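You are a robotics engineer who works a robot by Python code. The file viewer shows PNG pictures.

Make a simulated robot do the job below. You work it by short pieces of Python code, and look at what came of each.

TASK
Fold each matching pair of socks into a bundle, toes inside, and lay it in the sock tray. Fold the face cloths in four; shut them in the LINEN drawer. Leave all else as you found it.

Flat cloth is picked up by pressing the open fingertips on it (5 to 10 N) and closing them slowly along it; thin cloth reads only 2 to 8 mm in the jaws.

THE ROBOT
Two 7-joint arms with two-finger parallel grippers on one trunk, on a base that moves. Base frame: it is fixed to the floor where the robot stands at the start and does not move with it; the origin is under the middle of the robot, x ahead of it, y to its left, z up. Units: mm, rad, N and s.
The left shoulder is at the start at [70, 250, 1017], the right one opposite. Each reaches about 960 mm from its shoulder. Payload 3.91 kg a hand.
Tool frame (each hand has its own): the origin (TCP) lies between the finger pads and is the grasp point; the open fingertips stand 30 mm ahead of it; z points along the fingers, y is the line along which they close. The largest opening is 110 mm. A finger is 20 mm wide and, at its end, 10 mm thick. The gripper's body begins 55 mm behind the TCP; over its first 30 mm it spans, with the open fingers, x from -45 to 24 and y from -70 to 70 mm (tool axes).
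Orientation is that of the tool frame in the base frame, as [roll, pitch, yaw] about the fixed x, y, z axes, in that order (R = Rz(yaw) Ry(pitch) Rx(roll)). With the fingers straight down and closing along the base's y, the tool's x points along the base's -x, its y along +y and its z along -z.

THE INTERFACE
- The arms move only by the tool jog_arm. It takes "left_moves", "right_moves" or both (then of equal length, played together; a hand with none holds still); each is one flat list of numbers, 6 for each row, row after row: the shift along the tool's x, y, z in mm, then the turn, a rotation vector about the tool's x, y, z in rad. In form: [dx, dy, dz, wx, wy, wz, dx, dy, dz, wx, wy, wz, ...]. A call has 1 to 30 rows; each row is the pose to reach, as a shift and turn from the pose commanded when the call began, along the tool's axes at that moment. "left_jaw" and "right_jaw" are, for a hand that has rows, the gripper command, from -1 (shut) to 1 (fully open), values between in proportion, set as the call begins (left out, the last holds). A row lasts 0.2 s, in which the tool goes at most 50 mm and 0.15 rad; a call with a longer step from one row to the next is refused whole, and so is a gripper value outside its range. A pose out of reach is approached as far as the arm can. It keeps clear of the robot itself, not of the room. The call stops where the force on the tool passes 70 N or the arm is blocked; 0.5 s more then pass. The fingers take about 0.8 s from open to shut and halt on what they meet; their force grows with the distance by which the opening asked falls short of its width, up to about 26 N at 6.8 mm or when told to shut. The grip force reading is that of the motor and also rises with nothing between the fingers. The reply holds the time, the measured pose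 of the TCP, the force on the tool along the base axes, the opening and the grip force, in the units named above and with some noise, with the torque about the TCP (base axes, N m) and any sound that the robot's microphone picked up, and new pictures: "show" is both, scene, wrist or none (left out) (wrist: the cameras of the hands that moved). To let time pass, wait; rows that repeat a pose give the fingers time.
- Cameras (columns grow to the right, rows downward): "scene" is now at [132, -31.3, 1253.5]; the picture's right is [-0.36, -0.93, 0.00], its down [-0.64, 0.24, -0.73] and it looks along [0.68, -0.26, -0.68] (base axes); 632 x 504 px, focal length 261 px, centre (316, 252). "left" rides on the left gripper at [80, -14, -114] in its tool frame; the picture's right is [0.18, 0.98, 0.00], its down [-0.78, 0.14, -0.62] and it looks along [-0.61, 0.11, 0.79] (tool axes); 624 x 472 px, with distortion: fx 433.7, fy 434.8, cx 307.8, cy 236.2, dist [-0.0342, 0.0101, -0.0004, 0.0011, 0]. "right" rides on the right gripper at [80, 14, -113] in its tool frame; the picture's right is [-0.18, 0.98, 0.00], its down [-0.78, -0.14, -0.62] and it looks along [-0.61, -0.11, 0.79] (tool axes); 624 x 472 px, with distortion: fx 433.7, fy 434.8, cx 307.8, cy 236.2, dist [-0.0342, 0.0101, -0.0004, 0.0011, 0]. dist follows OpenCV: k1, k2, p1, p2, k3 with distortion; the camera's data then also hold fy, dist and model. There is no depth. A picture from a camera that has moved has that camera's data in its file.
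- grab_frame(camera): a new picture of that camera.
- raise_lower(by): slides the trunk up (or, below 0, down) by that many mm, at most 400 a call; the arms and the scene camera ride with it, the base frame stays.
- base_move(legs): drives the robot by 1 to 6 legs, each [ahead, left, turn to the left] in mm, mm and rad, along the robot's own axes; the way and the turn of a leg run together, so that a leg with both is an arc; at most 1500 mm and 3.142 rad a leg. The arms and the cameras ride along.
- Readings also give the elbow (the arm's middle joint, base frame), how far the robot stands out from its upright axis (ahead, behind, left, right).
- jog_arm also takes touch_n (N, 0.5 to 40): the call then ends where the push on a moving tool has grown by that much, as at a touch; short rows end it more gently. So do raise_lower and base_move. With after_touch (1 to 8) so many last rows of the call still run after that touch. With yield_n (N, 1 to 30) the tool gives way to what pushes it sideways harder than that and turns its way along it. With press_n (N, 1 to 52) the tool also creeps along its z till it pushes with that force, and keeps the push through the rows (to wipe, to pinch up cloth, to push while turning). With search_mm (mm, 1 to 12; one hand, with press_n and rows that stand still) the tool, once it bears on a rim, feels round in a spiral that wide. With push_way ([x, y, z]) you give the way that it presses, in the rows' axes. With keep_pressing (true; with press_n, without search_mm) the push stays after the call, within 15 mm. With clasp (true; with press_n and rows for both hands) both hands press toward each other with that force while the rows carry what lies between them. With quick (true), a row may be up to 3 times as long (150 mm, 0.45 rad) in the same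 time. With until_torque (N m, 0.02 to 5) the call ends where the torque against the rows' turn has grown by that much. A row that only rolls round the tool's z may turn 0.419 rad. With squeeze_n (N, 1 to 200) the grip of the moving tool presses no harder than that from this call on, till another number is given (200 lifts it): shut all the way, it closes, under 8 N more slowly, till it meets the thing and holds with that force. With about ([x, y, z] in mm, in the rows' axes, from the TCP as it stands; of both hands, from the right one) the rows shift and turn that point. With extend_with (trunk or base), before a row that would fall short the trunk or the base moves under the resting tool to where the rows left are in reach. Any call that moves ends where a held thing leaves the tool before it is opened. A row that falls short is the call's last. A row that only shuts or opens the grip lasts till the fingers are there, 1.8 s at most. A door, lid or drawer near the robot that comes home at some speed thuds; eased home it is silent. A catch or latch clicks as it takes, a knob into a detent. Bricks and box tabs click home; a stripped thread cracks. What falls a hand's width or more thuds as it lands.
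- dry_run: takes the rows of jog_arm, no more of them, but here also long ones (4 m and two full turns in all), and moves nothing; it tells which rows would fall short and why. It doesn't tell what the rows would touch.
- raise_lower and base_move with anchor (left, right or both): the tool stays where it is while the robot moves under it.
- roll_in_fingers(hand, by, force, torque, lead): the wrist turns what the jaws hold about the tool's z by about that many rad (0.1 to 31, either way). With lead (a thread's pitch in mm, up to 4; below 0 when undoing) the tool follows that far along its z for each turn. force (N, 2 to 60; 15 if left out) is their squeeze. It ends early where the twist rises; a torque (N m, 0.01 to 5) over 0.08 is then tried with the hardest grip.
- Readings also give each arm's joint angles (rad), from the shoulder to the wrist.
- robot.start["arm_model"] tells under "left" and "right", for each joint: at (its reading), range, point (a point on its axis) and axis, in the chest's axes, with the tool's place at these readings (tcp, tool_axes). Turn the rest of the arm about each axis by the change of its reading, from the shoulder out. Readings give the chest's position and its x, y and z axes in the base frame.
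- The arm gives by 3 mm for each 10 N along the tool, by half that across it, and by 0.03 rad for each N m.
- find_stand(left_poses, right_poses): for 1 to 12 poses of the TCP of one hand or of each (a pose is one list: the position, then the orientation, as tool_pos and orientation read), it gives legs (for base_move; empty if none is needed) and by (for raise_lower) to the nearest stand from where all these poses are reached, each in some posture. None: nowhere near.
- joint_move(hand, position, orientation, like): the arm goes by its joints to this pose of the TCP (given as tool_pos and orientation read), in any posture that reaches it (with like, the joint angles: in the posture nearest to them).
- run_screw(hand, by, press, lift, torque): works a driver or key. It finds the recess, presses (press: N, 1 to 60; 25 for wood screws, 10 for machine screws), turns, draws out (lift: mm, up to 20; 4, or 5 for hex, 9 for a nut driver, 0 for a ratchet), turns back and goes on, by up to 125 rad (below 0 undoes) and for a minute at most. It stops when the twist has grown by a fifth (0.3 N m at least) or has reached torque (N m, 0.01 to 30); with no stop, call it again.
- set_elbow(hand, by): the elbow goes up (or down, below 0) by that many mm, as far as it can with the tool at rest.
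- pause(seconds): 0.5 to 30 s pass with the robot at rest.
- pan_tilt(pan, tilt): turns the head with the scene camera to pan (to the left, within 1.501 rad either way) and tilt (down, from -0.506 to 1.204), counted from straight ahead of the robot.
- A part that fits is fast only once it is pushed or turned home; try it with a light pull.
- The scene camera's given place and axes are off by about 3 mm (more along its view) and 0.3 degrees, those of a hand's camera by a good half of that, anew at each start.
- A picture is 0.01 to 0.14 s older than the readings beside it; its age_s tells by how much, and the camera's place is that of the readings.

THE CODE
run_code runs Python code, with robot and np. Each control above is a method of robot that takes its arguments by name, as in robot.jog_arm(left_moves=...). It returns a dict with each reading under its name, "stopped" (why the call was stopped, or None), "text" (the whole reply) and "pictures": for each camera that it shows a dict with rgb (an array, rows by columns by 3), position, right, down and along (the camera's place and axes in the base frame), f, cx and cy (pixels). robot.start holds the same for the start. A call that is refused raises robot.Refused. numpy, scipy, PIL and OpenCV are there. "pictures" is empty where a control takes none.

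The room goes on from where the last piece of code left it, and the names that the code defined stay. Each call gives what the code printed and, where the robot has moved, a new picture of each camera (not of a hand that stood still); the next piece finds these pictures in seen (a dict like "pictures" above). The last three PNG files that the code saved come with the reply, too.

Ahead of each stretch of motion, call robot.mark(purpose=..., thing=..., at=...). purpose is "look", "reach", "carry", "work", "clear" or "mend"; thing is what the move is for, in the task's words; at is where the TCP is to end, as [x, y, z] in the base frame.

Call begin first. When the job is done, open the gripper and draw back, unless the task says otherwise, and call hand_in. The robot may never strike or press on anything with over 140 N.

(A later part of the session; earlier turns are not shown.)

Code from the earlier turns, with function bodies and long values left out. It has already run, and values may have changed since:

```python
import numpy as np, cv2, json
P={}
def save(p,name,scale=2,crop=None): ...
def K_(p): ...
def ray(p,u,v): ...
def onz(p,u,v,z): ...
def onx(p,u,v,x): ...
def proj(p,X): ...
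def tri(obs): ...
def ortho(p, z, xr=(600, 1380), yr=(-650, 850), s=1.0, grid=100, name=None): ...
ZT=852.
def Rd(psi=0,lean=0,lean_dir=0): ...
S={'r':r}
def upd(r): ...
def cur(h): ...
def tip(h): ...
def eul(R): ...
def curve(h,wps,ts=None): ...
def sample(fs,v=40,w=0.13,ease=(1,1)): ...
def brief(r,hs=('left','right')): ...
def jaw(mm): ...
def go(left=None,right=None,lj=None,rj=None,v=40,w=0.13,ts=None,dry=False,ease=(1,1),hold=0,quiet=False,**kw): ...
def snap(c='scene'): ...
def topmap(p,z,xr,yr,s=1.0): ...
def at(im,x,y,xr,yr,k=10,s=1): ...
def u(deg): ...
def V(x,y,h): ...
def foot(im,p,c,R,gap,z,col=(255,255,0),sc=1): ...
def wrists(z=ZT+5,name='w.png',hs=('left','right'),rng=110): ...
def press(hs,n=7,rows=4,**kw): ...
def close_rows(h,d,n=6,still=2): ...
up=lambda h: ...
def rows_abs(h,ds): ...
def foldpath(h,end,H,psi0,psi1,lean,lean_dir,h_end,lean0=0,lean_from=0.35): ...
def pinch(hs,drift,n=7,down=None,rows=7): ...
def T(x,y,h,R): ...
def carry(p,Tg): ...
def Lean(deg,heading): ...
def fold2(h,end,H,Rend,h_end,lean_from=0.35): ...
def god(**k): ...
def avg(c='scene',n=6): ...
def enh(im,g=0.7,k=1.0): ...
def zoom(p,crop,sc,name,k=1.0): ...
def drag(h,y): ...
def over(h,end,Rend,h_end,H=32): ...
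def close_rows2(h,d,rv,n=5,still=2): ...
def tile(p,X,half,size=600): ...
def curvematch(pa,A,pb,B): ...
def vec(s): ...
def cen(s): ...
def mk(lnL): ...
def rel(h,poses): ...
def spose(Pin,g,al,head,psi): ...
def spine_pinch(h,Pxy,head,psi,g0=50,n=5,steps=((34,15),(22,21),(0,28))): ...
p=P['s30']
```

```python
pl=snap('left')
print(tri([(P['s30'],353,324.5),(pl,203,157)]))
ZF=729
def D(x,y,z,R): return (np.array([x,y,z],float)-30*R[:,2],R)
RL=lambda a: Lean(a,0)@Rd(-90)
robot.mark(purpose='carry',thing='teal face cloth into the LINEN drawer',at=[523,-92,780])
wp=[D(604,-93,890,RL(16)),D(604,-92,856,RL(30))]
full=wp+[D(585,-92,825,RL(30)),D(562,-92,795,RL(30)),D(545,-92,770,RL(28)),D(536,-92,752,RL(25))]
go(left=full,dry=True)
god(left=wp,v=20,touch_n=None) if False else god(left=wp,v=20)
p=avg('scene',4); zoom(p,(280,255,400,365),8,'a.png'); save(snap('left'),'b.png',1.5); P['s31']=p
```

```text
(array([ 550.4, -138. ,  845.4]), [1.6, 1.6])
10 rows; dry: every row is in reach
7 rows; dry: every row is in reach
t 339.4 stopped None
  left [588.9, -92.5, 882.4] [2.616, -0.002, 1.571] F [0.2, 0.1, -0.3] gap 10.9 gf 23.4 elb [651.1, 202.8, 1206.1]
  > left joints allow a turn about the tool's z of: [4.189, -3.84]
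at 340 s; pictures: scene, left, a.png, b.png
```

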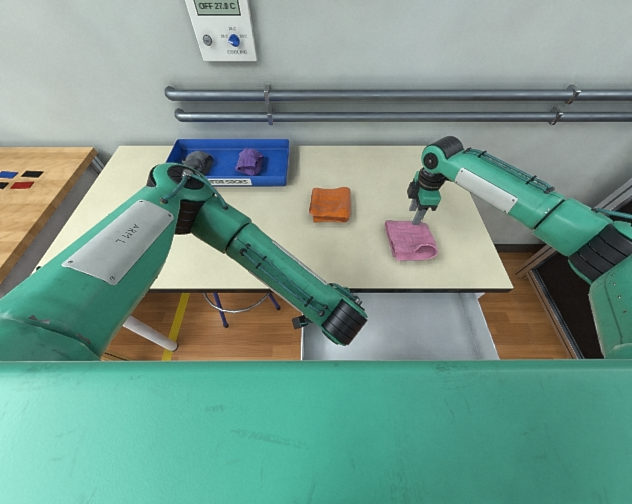

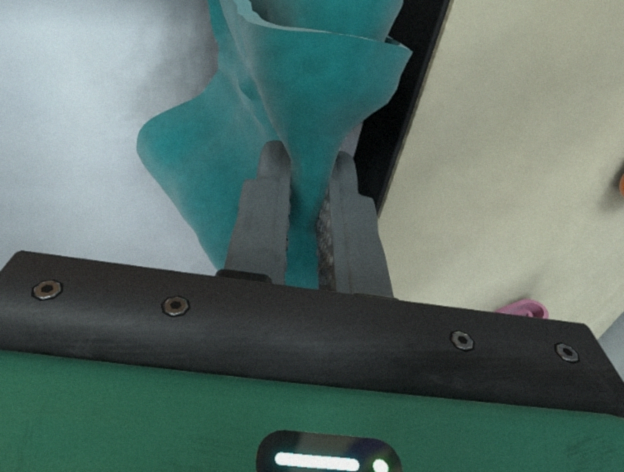

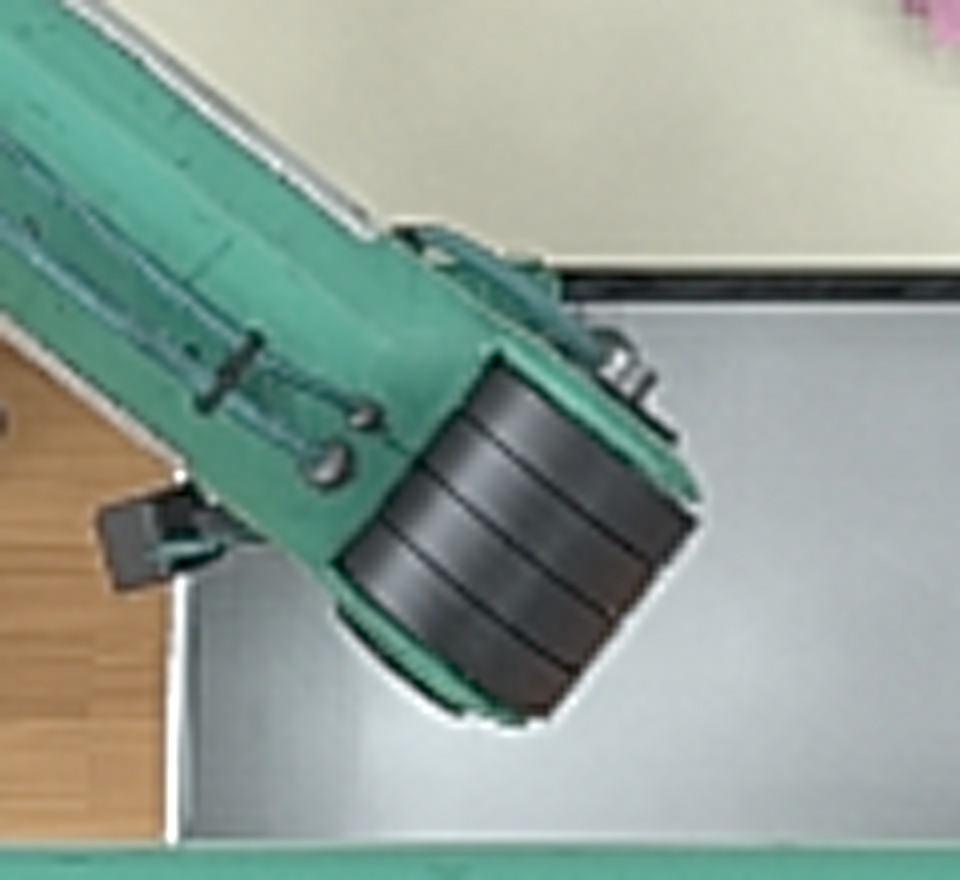

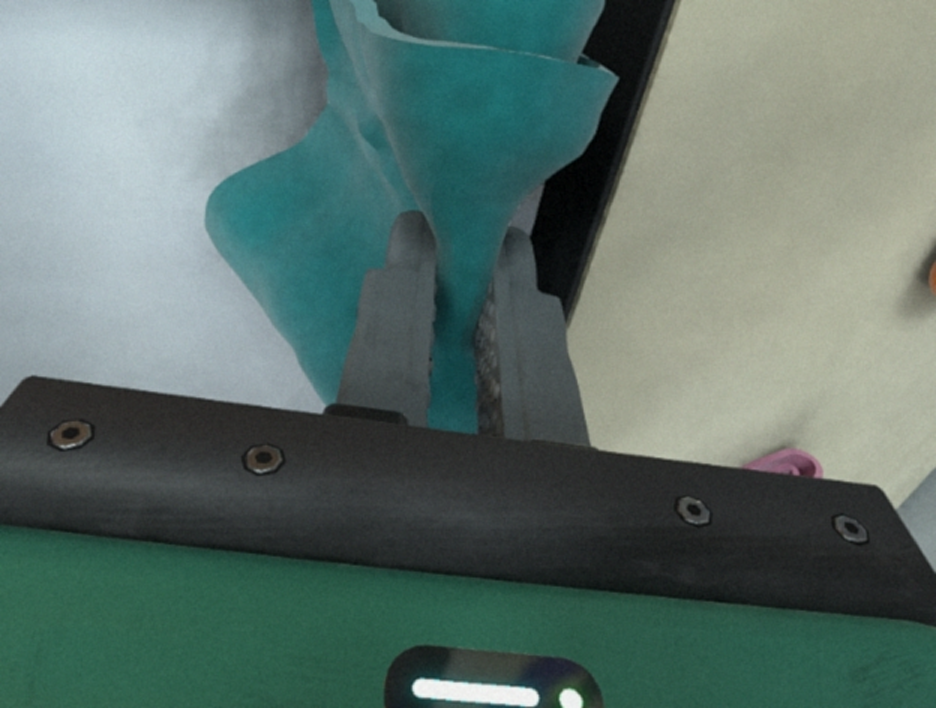

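```python
pl=snap('left'); P['l31']=pl
def ony(p,u_,v_,y):
    o,d=ray(p,u_,v_); return o+d*(y-o[1])/d[1]
for y in (-125,-138,-150): print(ony(pl,138,142,y).round())
for y in (-30,-45,-60,-80): print('left edge',ony(pl,212,10,y).round(), ony(pl,217,70,y).round())
print(tip('left'))
zoom(avg('left',5),(100,0,440,300),4,'a.png')
```

```text
[ 563. -125.  761.]
[ 568. -138.  736.]
[ 572. -150.  714.]
left edge [550. -30. 894.] [539. -30. 923.]
left edge [575. -45. 828.] [556. -45. 881.]
left edge [600. -60. 761.] [573. -60. 839.]
left edge [633. -80. 672.] [595. -80. 784.]
[604.  -92.4 856.4]
at 340 s; pictures: a.png
```

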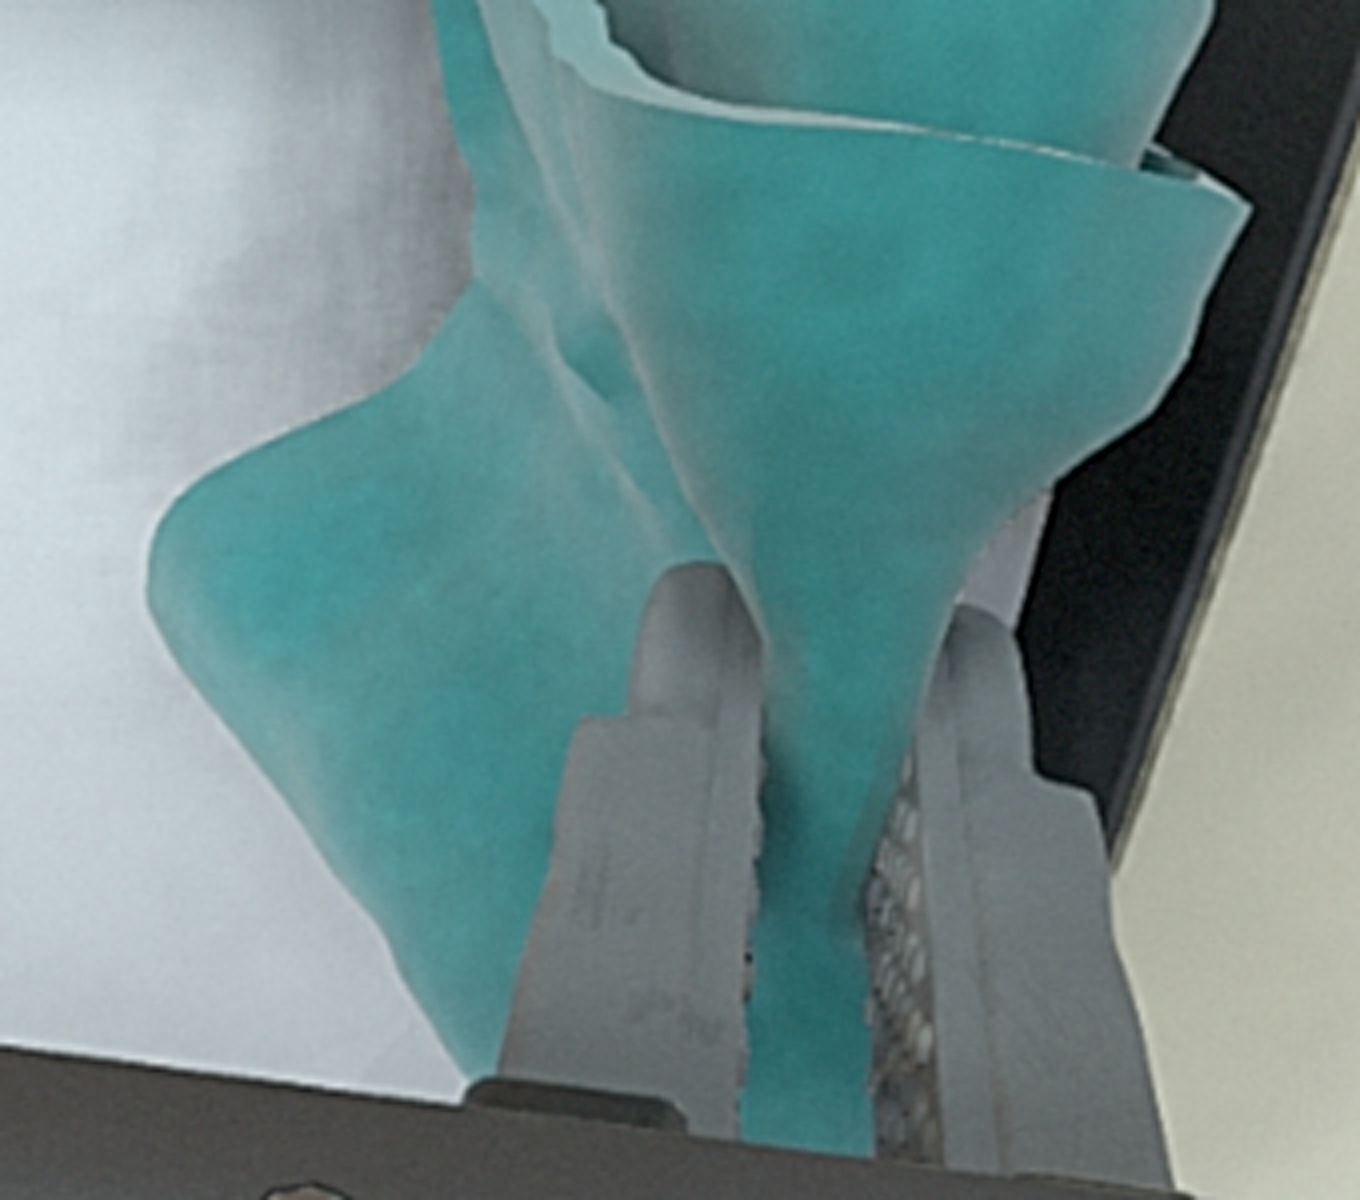

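```python
robot.mark(purpose='carry',thing='teal face cloth into the LINEN drawer',at=[552,-92,785])
wp=[D(540,-92,866,RL(15)),D(468,-92,862,RL(0))]
lay=[D(480,-92,838,RL(0)),D(504,-92,806,RL(0)),D(530,-92,777,RL(0)),D(552,-92,756,RL(0))]
go(left=wp+lay,dry=True)
god(left=wp,v=25)
p=avg('scene',4); zoom(p,(280,255,400,365),8,'a.png'); pl=avg('left',4); save(pl,'b.png',1.5); P['s32']=p; P['l32']=pl
```

```text
10 rows; dry: every row is in reach
8 rows; dry: every row is in reach
t 341.8 stopped None
  left [467.9, -91.6, 891.9] [3.135, 0.002, 1.571] F [0.6, 0.0, -0.5] gap 10.9 gf 23.7 elb [640.0, 222.0, 1174.1]
  > left joints allow a turn about the tool's z of: [3.84, -3.142]
at 343 s; pictures: scene, left, a.png, b.png
```

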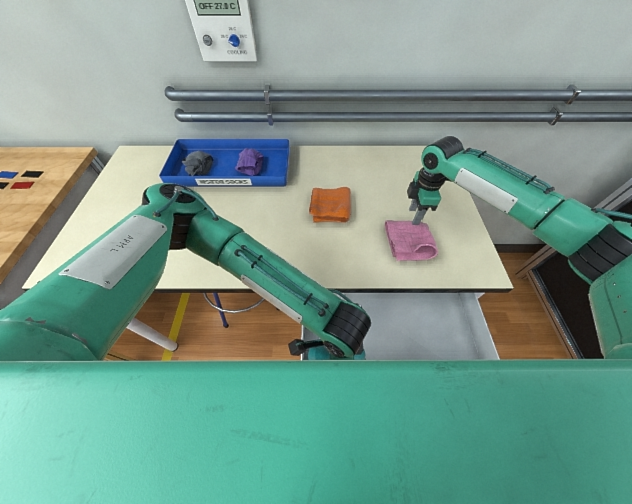

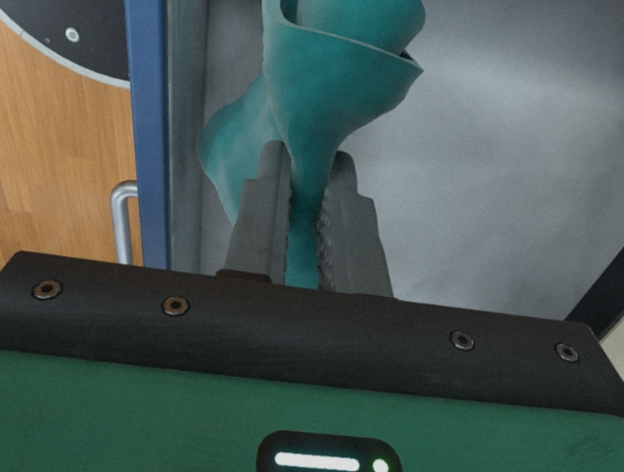

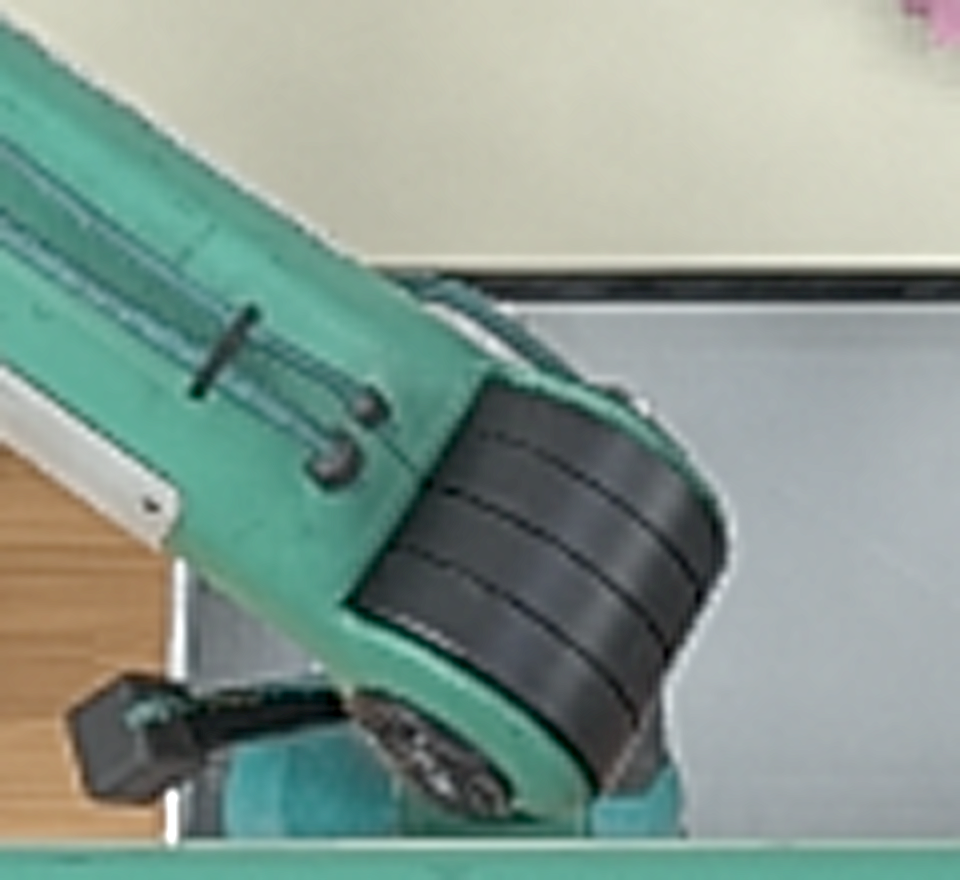

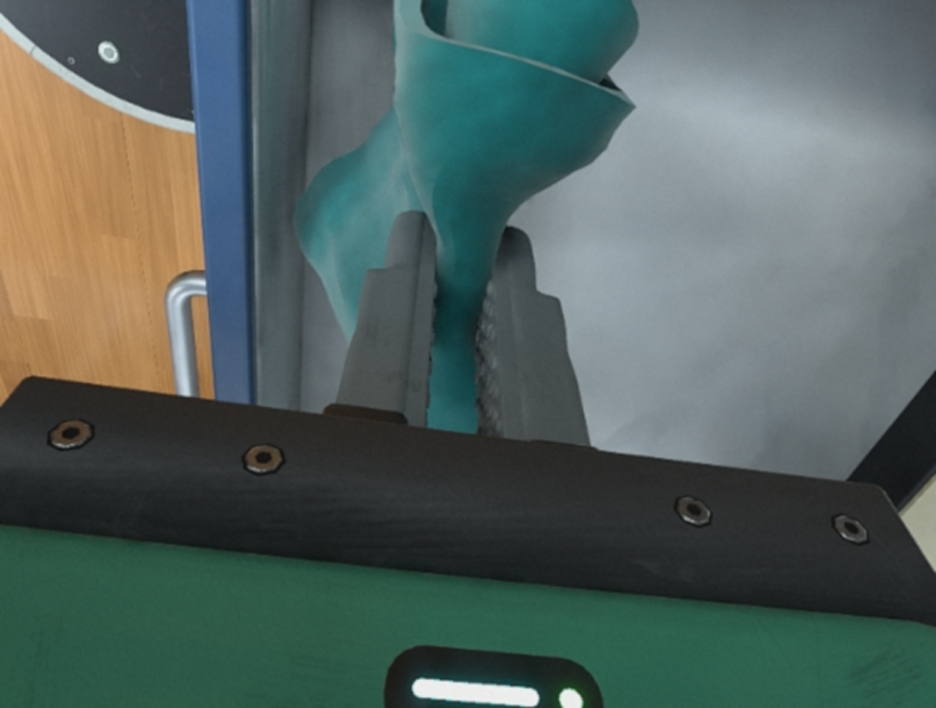

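```python
lay=[D(486,-92,838,RL(0)),D(510,-92,807,RL(0)),D(534,-92,778,RL(0)),D(554,-92,757,RL(0))]
god(left=lay,v=16)
p=avg('scene',4); zoom(p,(280,255,400,365),8,'a.png'); pl=avg('left',4); save(pl,'b.png',1.5); P['s33']=p; P['l33']=pl
```

```text
11 rows; dry: every row is in reach
t 345.3 stopped None
  left [554.3, -92.9, 785.4] [-3.14, 0.0, 1.571] F [0.1, -0.1, -0.2] gap 10.9 gf 23.0 elb [626.0, 232.0, 1140.9]
  > left joints allow a turn about the tool's z of: [3.491, -3.84]
at 345 s; pictures: scene, left, a.png, b.png
```

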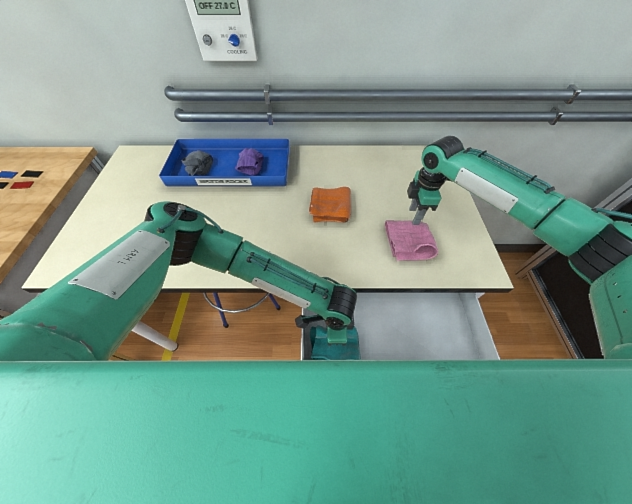

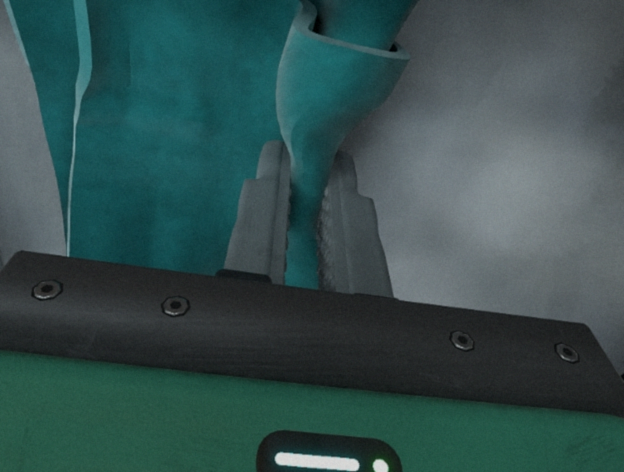

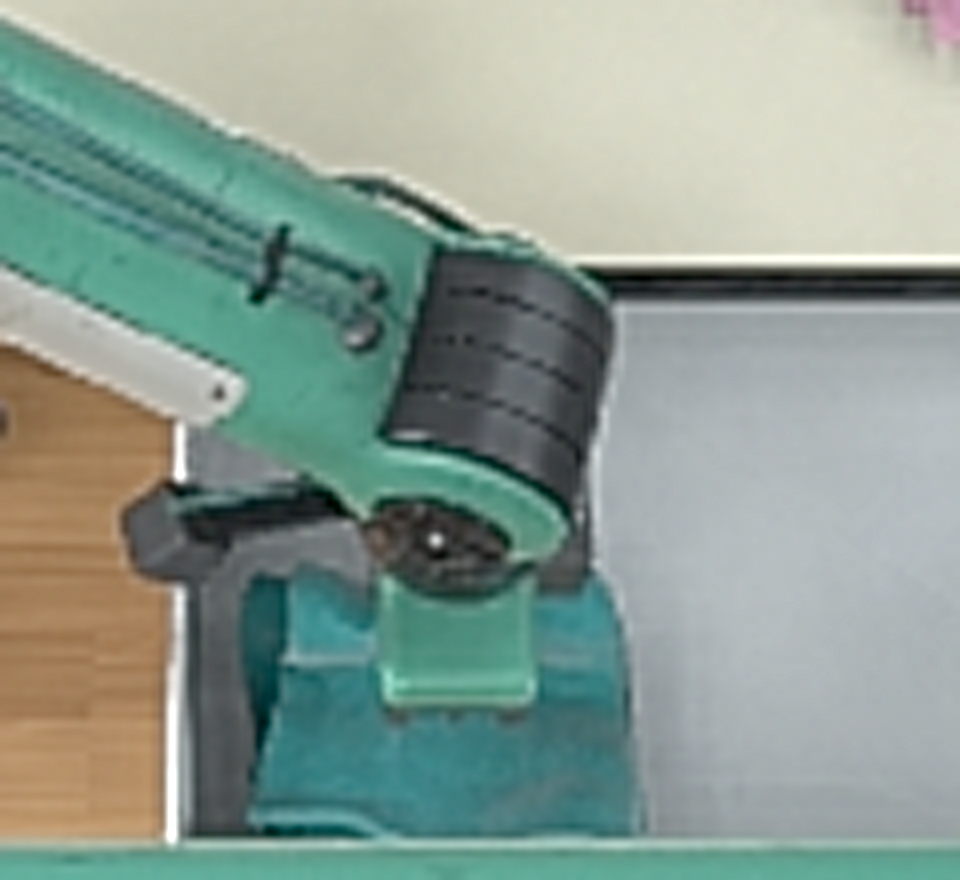

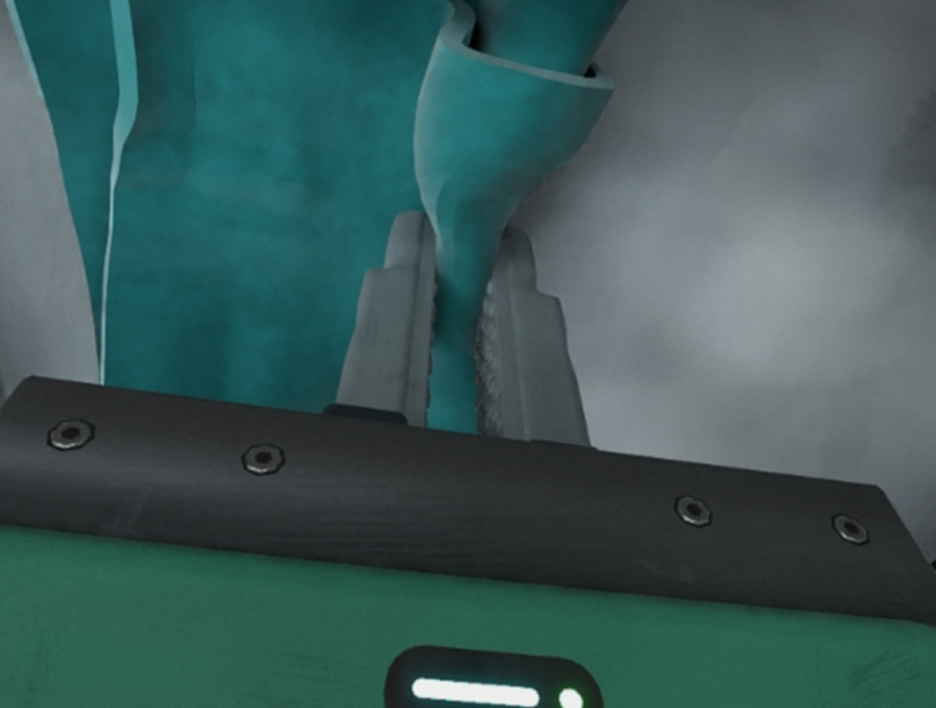

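```python
robot.mark(purpose='clear',thing='teal face cloth',at=[540,-70,930])
R=RL(0)
r=upd(robot.jog_arm(left_moves=rel('left',[D(559,-92,758,R),D(564,-92,761,R),D(566,-92,768,R),D(566,-92,782,R),D(564,-92,805,R),D(558,-88,840,R),D(548,-80,875,R),D(540,-70,900,R)]),left_jaw=jaw(38)))
brief(r,('left',))
p=avg('scene',4); zoom(p,(280,255,400,365),8,'a.png'); pl=avg('left',4); save(pl,'b.png',1.5); P['s34']=p; P['l34']=pl
ortho(pl,ZF+10,(380,680),(-260,40),2.5,grid=50,name='c.png');
```

```text
t 347.5 stopped None
  left [540.2, -69.6, 930.9] [-3.138, 0.0, 1.571] F [0.1, -0.1, -0.5] gap 37.8 gf 0.1 elb [653.2, 267.9, 1226.8]
  > left joints allow a turn about the tool's z of: [3.491, -3.142]
at 347 s; pictures: scene, left, a.png, b.png, c.png
```

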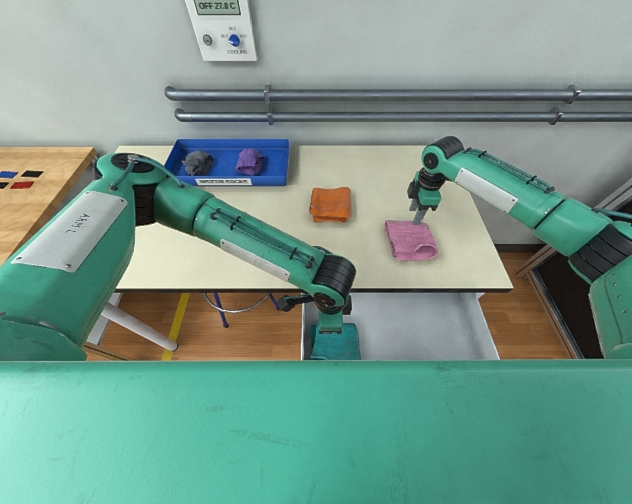

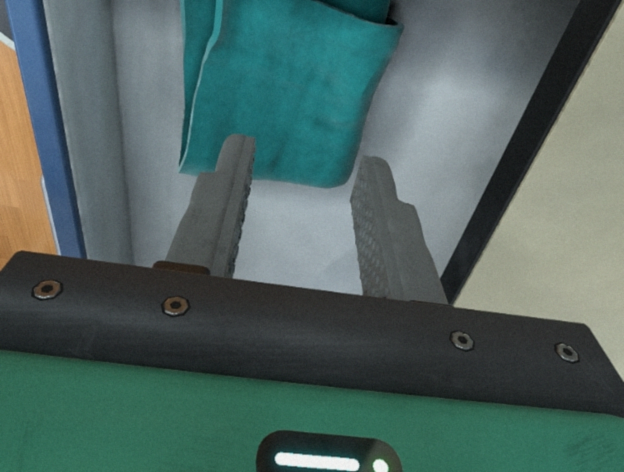

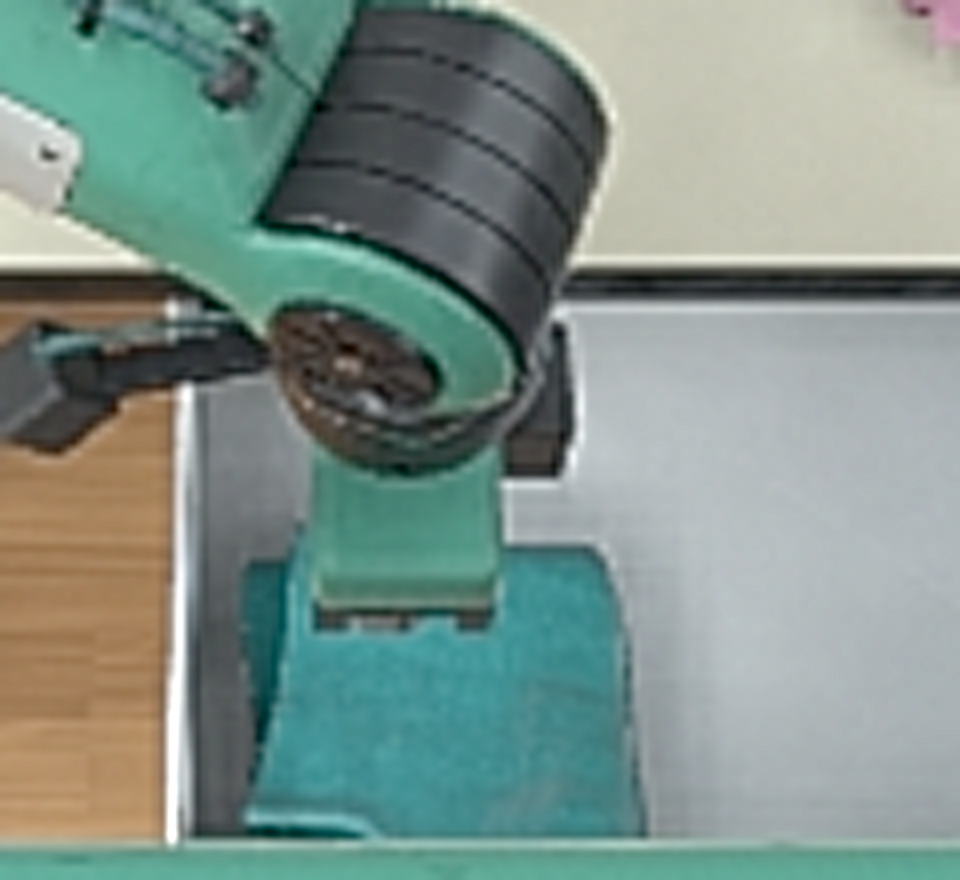

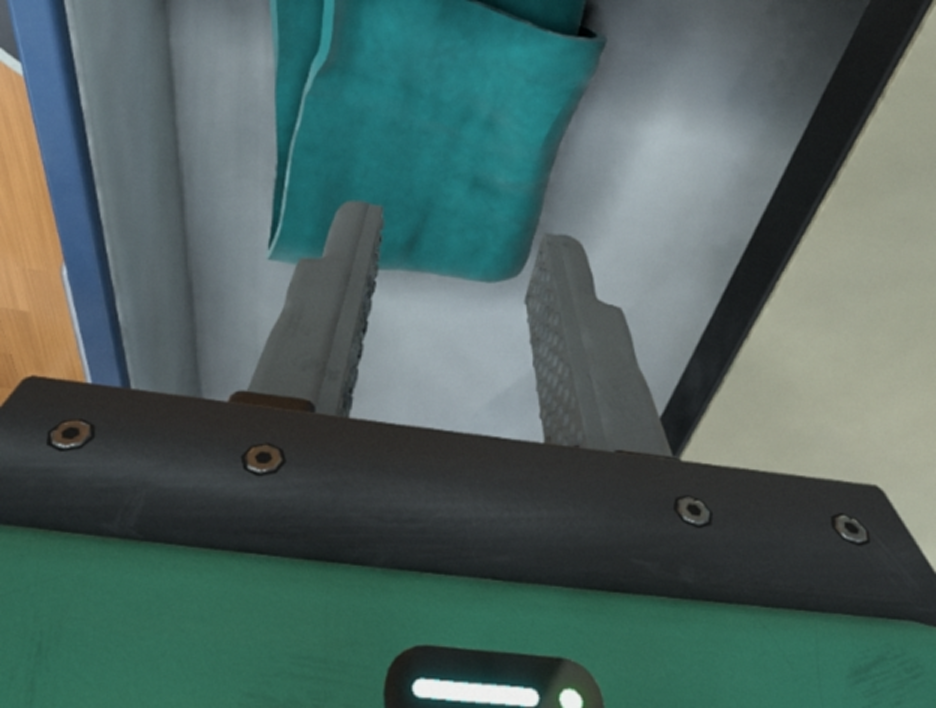

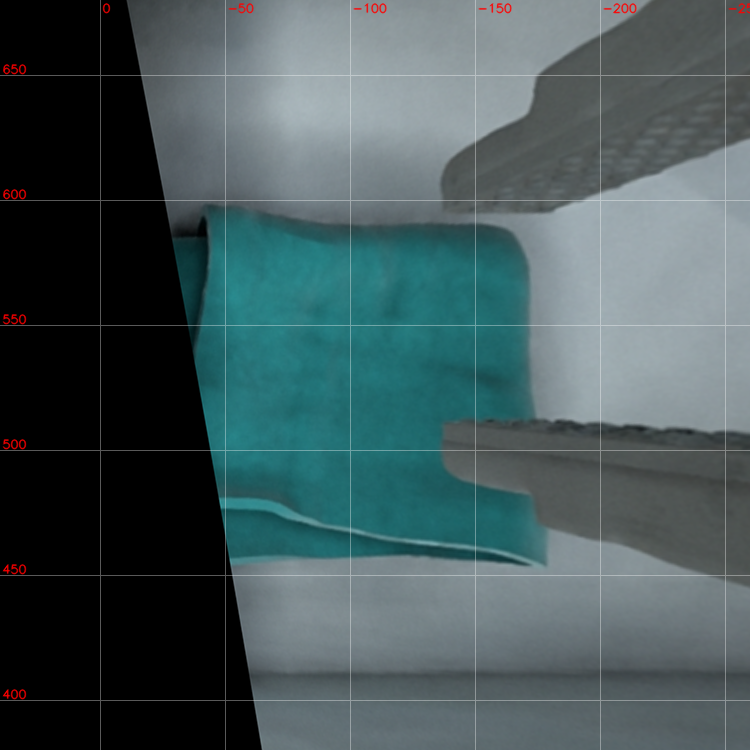

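```python
p=avg('scene',8); P['s35']=p
ortho(p,ZT+10,(700,1100),(-470,30),2,grid=50,name='a.png')
pr=avg('right',4); P['r35']=pr
ortho(pr,ZT+12,(740,960),(-440,-220),3.5,grid=20,name='b.png')
for nm,(Pxy,head,psi) in dict(pink=((851,-335),-3,87),orange=((972,-108),-95,-5)).items():
    poses=[spose([*Pxy,ZT+30],50,11,head,psi),spose([*Pxy,ZT+12],50,11,head,psi),spose([*Pxy,ZT+12],22,21,head,psi),spose([*Pxy,ZT+10],12,28,head,psi)]
    print(nm,[q[0].round() for q in poses])
    print(robot.dry_run(right_moves=rel('right',poses))['text'])
print(S['r']['text'])
```

```text
pink [array([ 881., -337.,  907.]), array([ 881., -337.,  889.]), array([ 872., -336.,  888.]), array([ 870., -336.,  886.])]
every row is in reach
orange [array([ 969., -138.,  907.]), array([ 969., -138.,  889.]), array([ 970., -129.,  888.]), array([ 970., -127.,  886.])]
every row is in reach
time_s: 347.5
left_tool_pos: [540.2, -69.6, 930.9]
left_orientation: [-3.138, 0.0, 1.571]
left_wrist_force: [0.1, -0.1, -0.5]
left_moment: [0.03, 0.02, -0.01]
left_finger_gap: 37.8
left_gripper_force: 0.1
left_joint angles: [1.36, 0.183, -1.955, 2.047, 1.18, -1.304, 0.387]
left_elbow: [653.2, 267.9, 1226.8]
right_tool_pos: [862.3, -335.8, 950.3]
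right_orientation: [3.138, 0.002, -1.616]
right_wrist_force: [-0.1, -0.2, -0.2]
right_moment: [0.03, -0.04, 0.0]
right_finger_gap: 45.8
right_gripper_force: 0.1
right_joint angles: [1.073, 0.71, -1.22, 1.384, 1.206, -1.511, -0.908]
right_elbow: [547.1, -534.0, 1173.1]
left joints allow a turn about the tool's z of: [3.491, -3.142]
trunk travel left (down, up): [-753.0, 187.0]
robot x, y, heading: [197.4, -37.9, -0.003]
stands out: [720.0, 290.0, 380.0, 580.0]
chest position: [201.8, -38.5, 1316.9]
chest axes: [[1.0, 0.0004, -0.0041], [-0.0004, 1.0, 0.0011], [0.0041, -0.0011, 1.0]]
head pan, tilt: [0.0, 0.981]
at 347 s; pictures: scene, a.png, b.png
```

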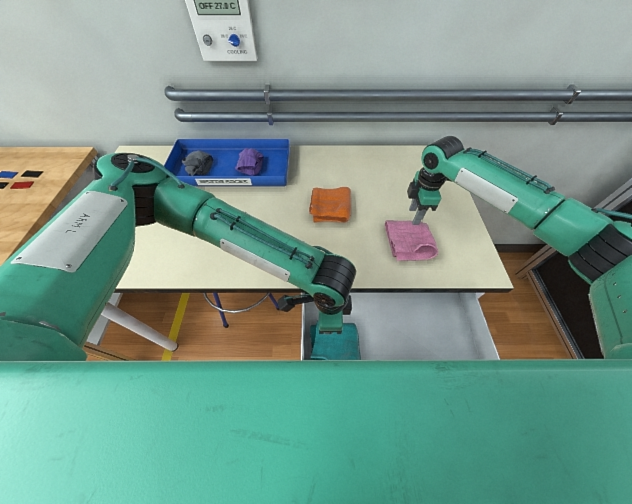

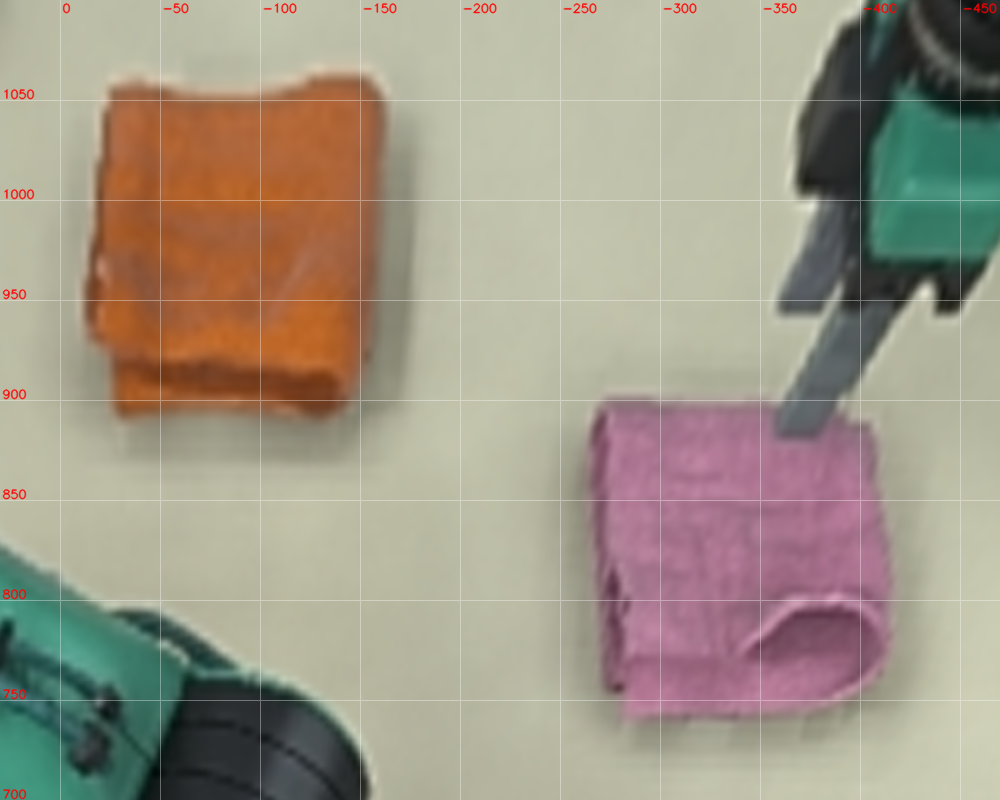

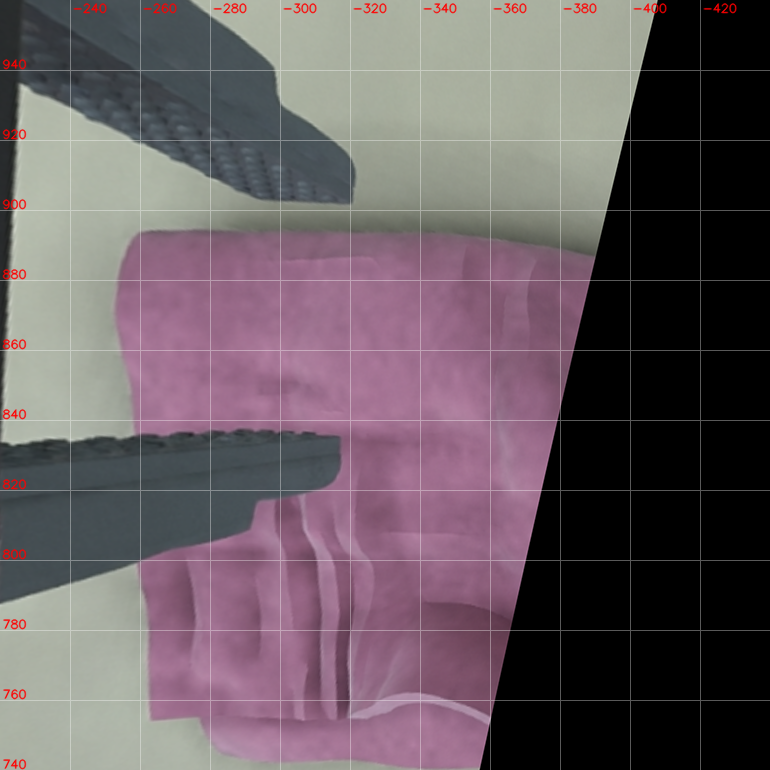

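```python
robot.mark(purpose='reach',thing='pink face cloth (left hand draws aside)',at=[881,-333,907])
Pk=(851,-331); hd=-3; ps=87
god(left=[(np.array([525,70,1015.]),Lean(16,-90)@Rd(-90))],right=[spose([*Pk,ZT+30],50,11,hd,ps)],rj=50,v=35)
pl=avg('left',5); P['l36']=pl; save(pl,'a.png',2)
wrists(ZT+12,'b.png',('right',))
```

```text
8 rows; dry: every row is in reach
t 350.0 stopped None
  left [524.8, 69.8, 1013.6] [-3.14, 0.285, 1.569] F [-0.1, 0.0, 0.2] gap 37.8 gf 0.0 elb [561.0, 482.0, 1283.1]
  right [882.4, -332.8, 907.3] [2.95, -0.005, -1.623] F [-0.2, -0.3, -0.1] gap 49.9 gf 0.1 elb [580.1, -479.9, 1160.0]
  > left joints allow a turn about the tool's z of: [3.665, -2.967]
  > right joints allow a turn about the tool's z of: [4.189, -1.92]
at 350 s; pictures: scene, right, left, a.png, b.png
```

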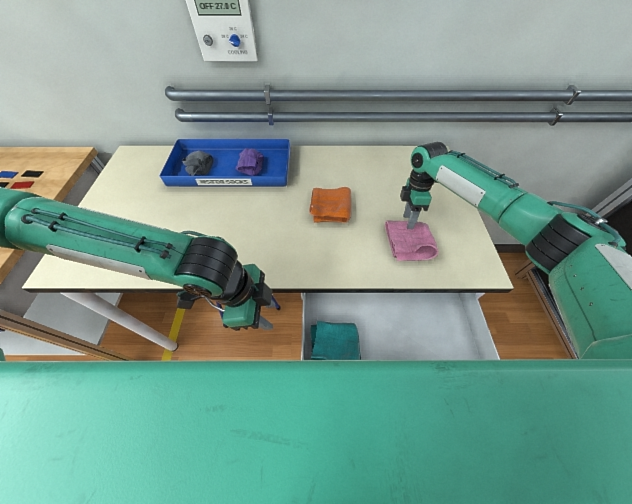

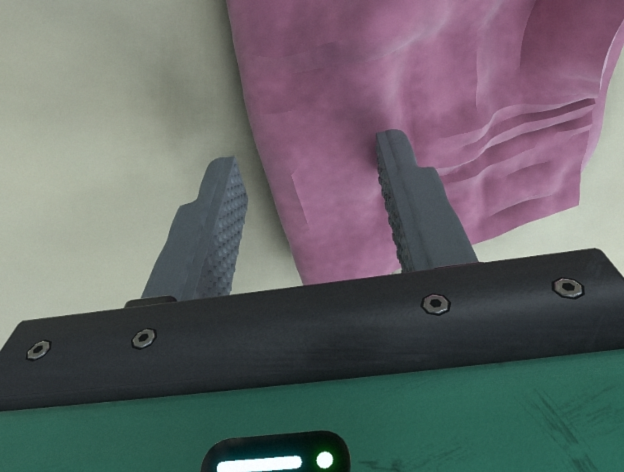

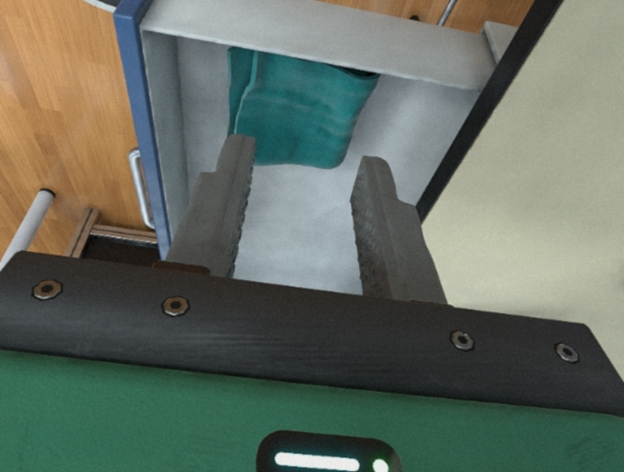

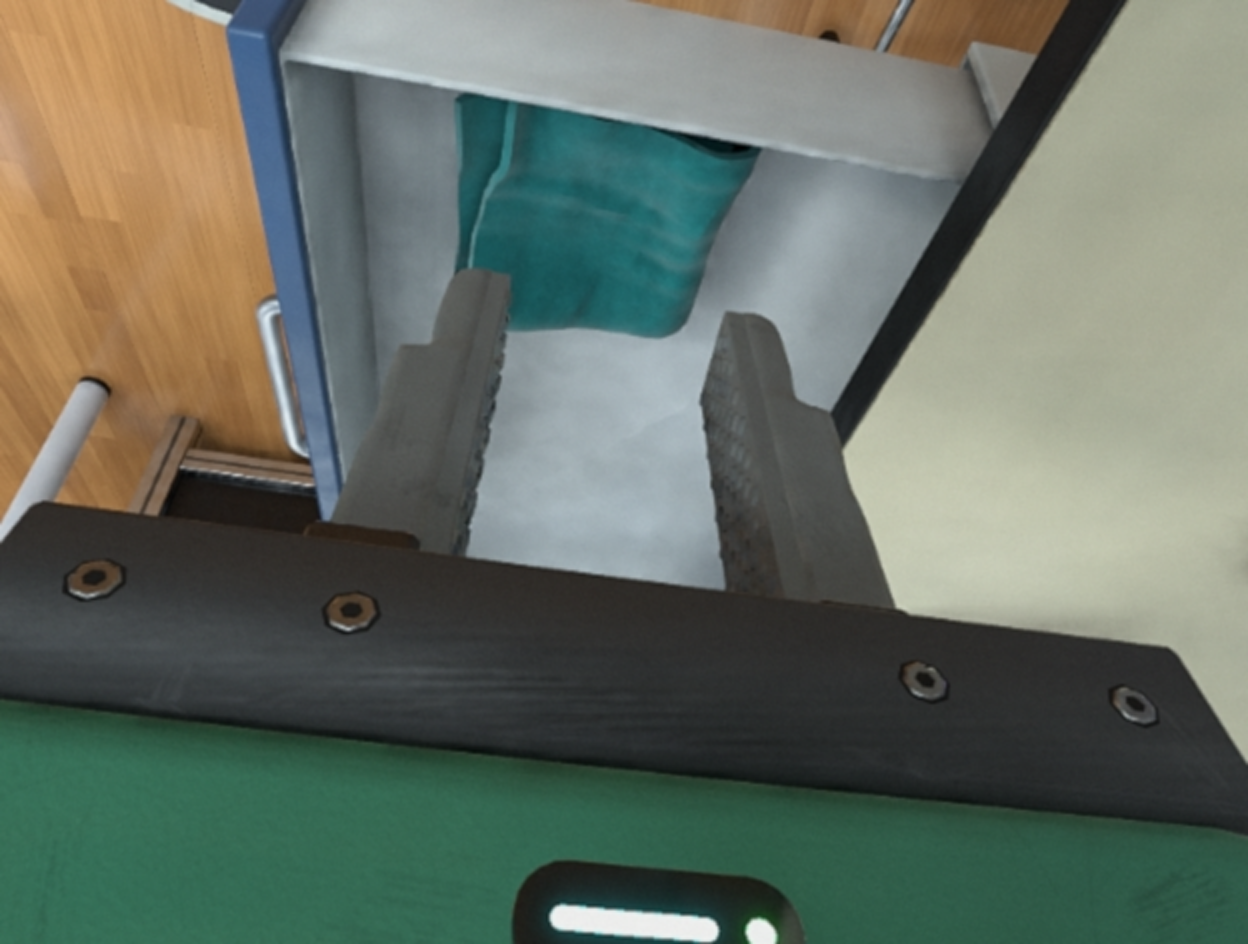

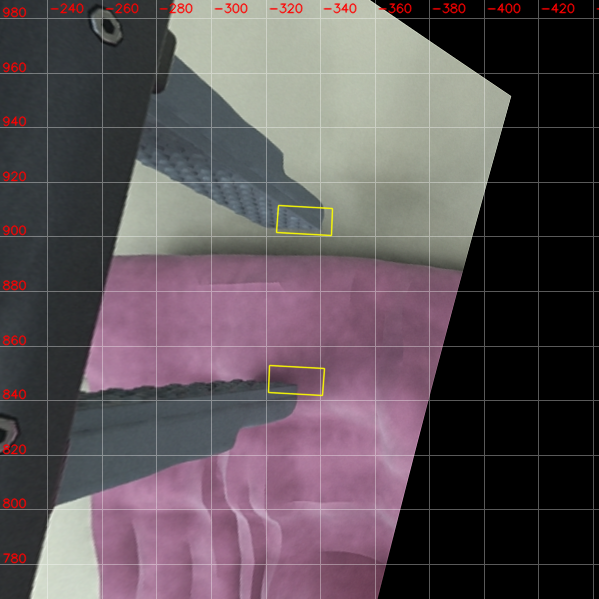

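```python
robot.mark(purpose='reach',thing='pink face cloth',at=[870,-332,886])
r=spine_pinch('right',Pk,hd,ps)
save(snap('right'),'a.png',1.5)
```

```text
t 352.6 stopped None
  right [879.6, -332.6, 887.1] [2.948, 0.003, -1.623] F [1.0, -0.4, 3.1] gap 49.6 gf 0.1 elb [576.8, -476.0, 1151.0]
  > left_mean force: [0.03, 0.18, 0.09]
  > right_mean force: [0.33, -0.48, 1.34]
  > right joints allow a turn about the tool's z of: [4.189, -1.92]
inner tip [ 849.5 -330.9  862.4] moment [0.03, 0.04, -0.01]
34 15 gap 33.6 F [1.0, -1.0, 2.9] M [0.09, -0.02, -0.03] tip [ 866.3 -331.8  858. ] gf 0.1 None
22 21 gap 21.1 F [1.1, -0.4, 2.9] M [0.06, -0.02, -0.02] tip [ 859.6 -331.3  859.2] gf 1.6 None
0 28 gap 9.0 F [1.1, -0.6, 4.6] M [0.04, -0.06, -0.02] tip [ 855.8 -331.3  858.7] gf 24.8 None
at 356 s; pictures: scene, right, a.png
```

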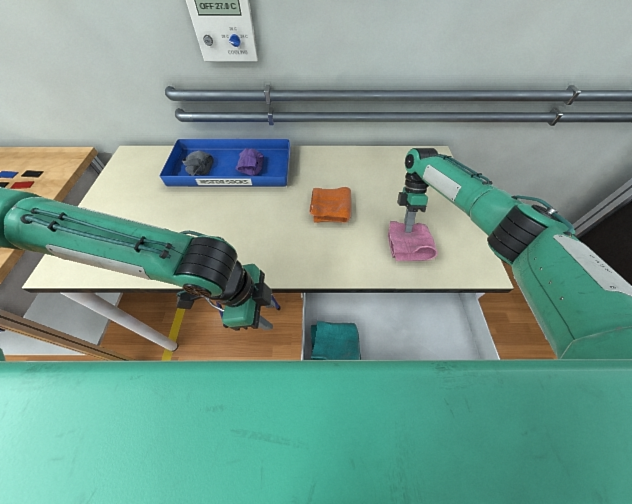

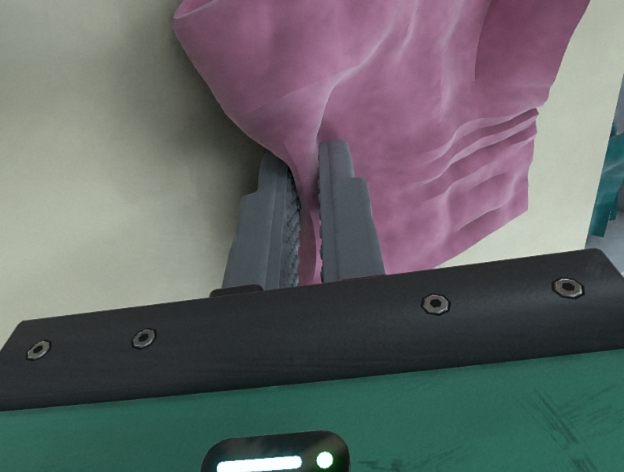

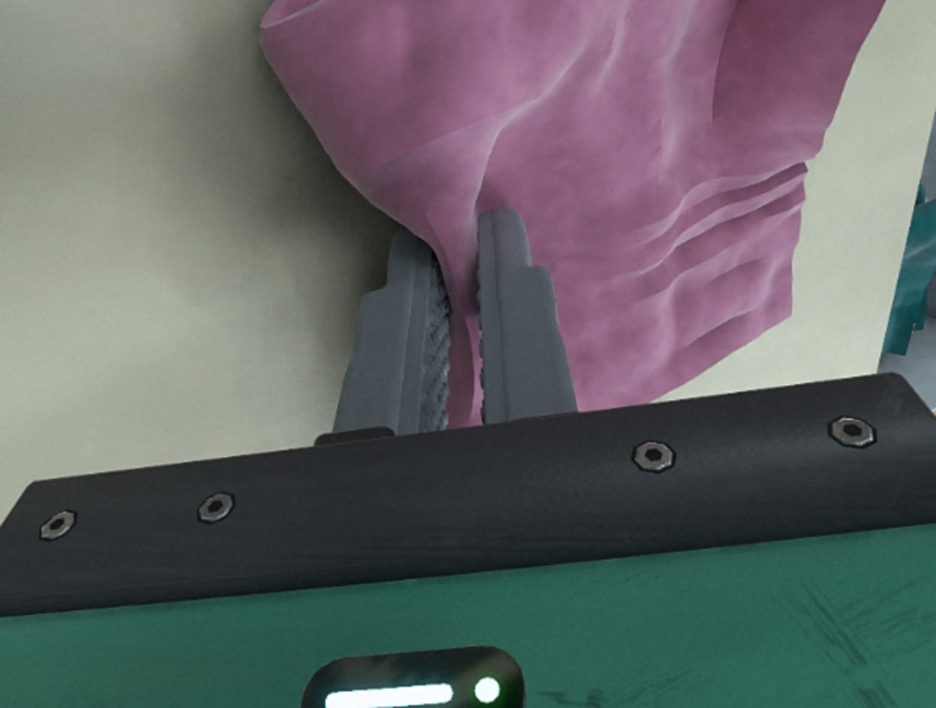

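```python
robot.mark(purpose='carry',thing='pink face cloth into the LINEN drawer',at=[554,-420,787])
RR=lambda a,psi=90: Lean(a,180)@Rd(psi)
god(right=[D(842,-332,895,RR(26,87)),D(805,-338,955,RR(20,88)),D(745,-358,1000,RR(15,89))],v=22)
p=avg('scene',4); P['s37']=p; zoom(p,(370,190,490,300),8,'a.png'); save(avg('right',3),'b.png',1.5)
```

```text
12 rows; dry: every row is in reach
t 358.5 stopped None
  right [751.9, -359.2, 1028.3] [2.871, -0.005, -1.581] F [-0.1, -0.3, -0.3] gap 8.6 gf 23.9 elb [507.0, -586.9, 1207.0]
  > right joints allow a turn about the tool's z of: [3.84, -2.094]
at 359 s; pictures: scene, right, a.png, b.png
```

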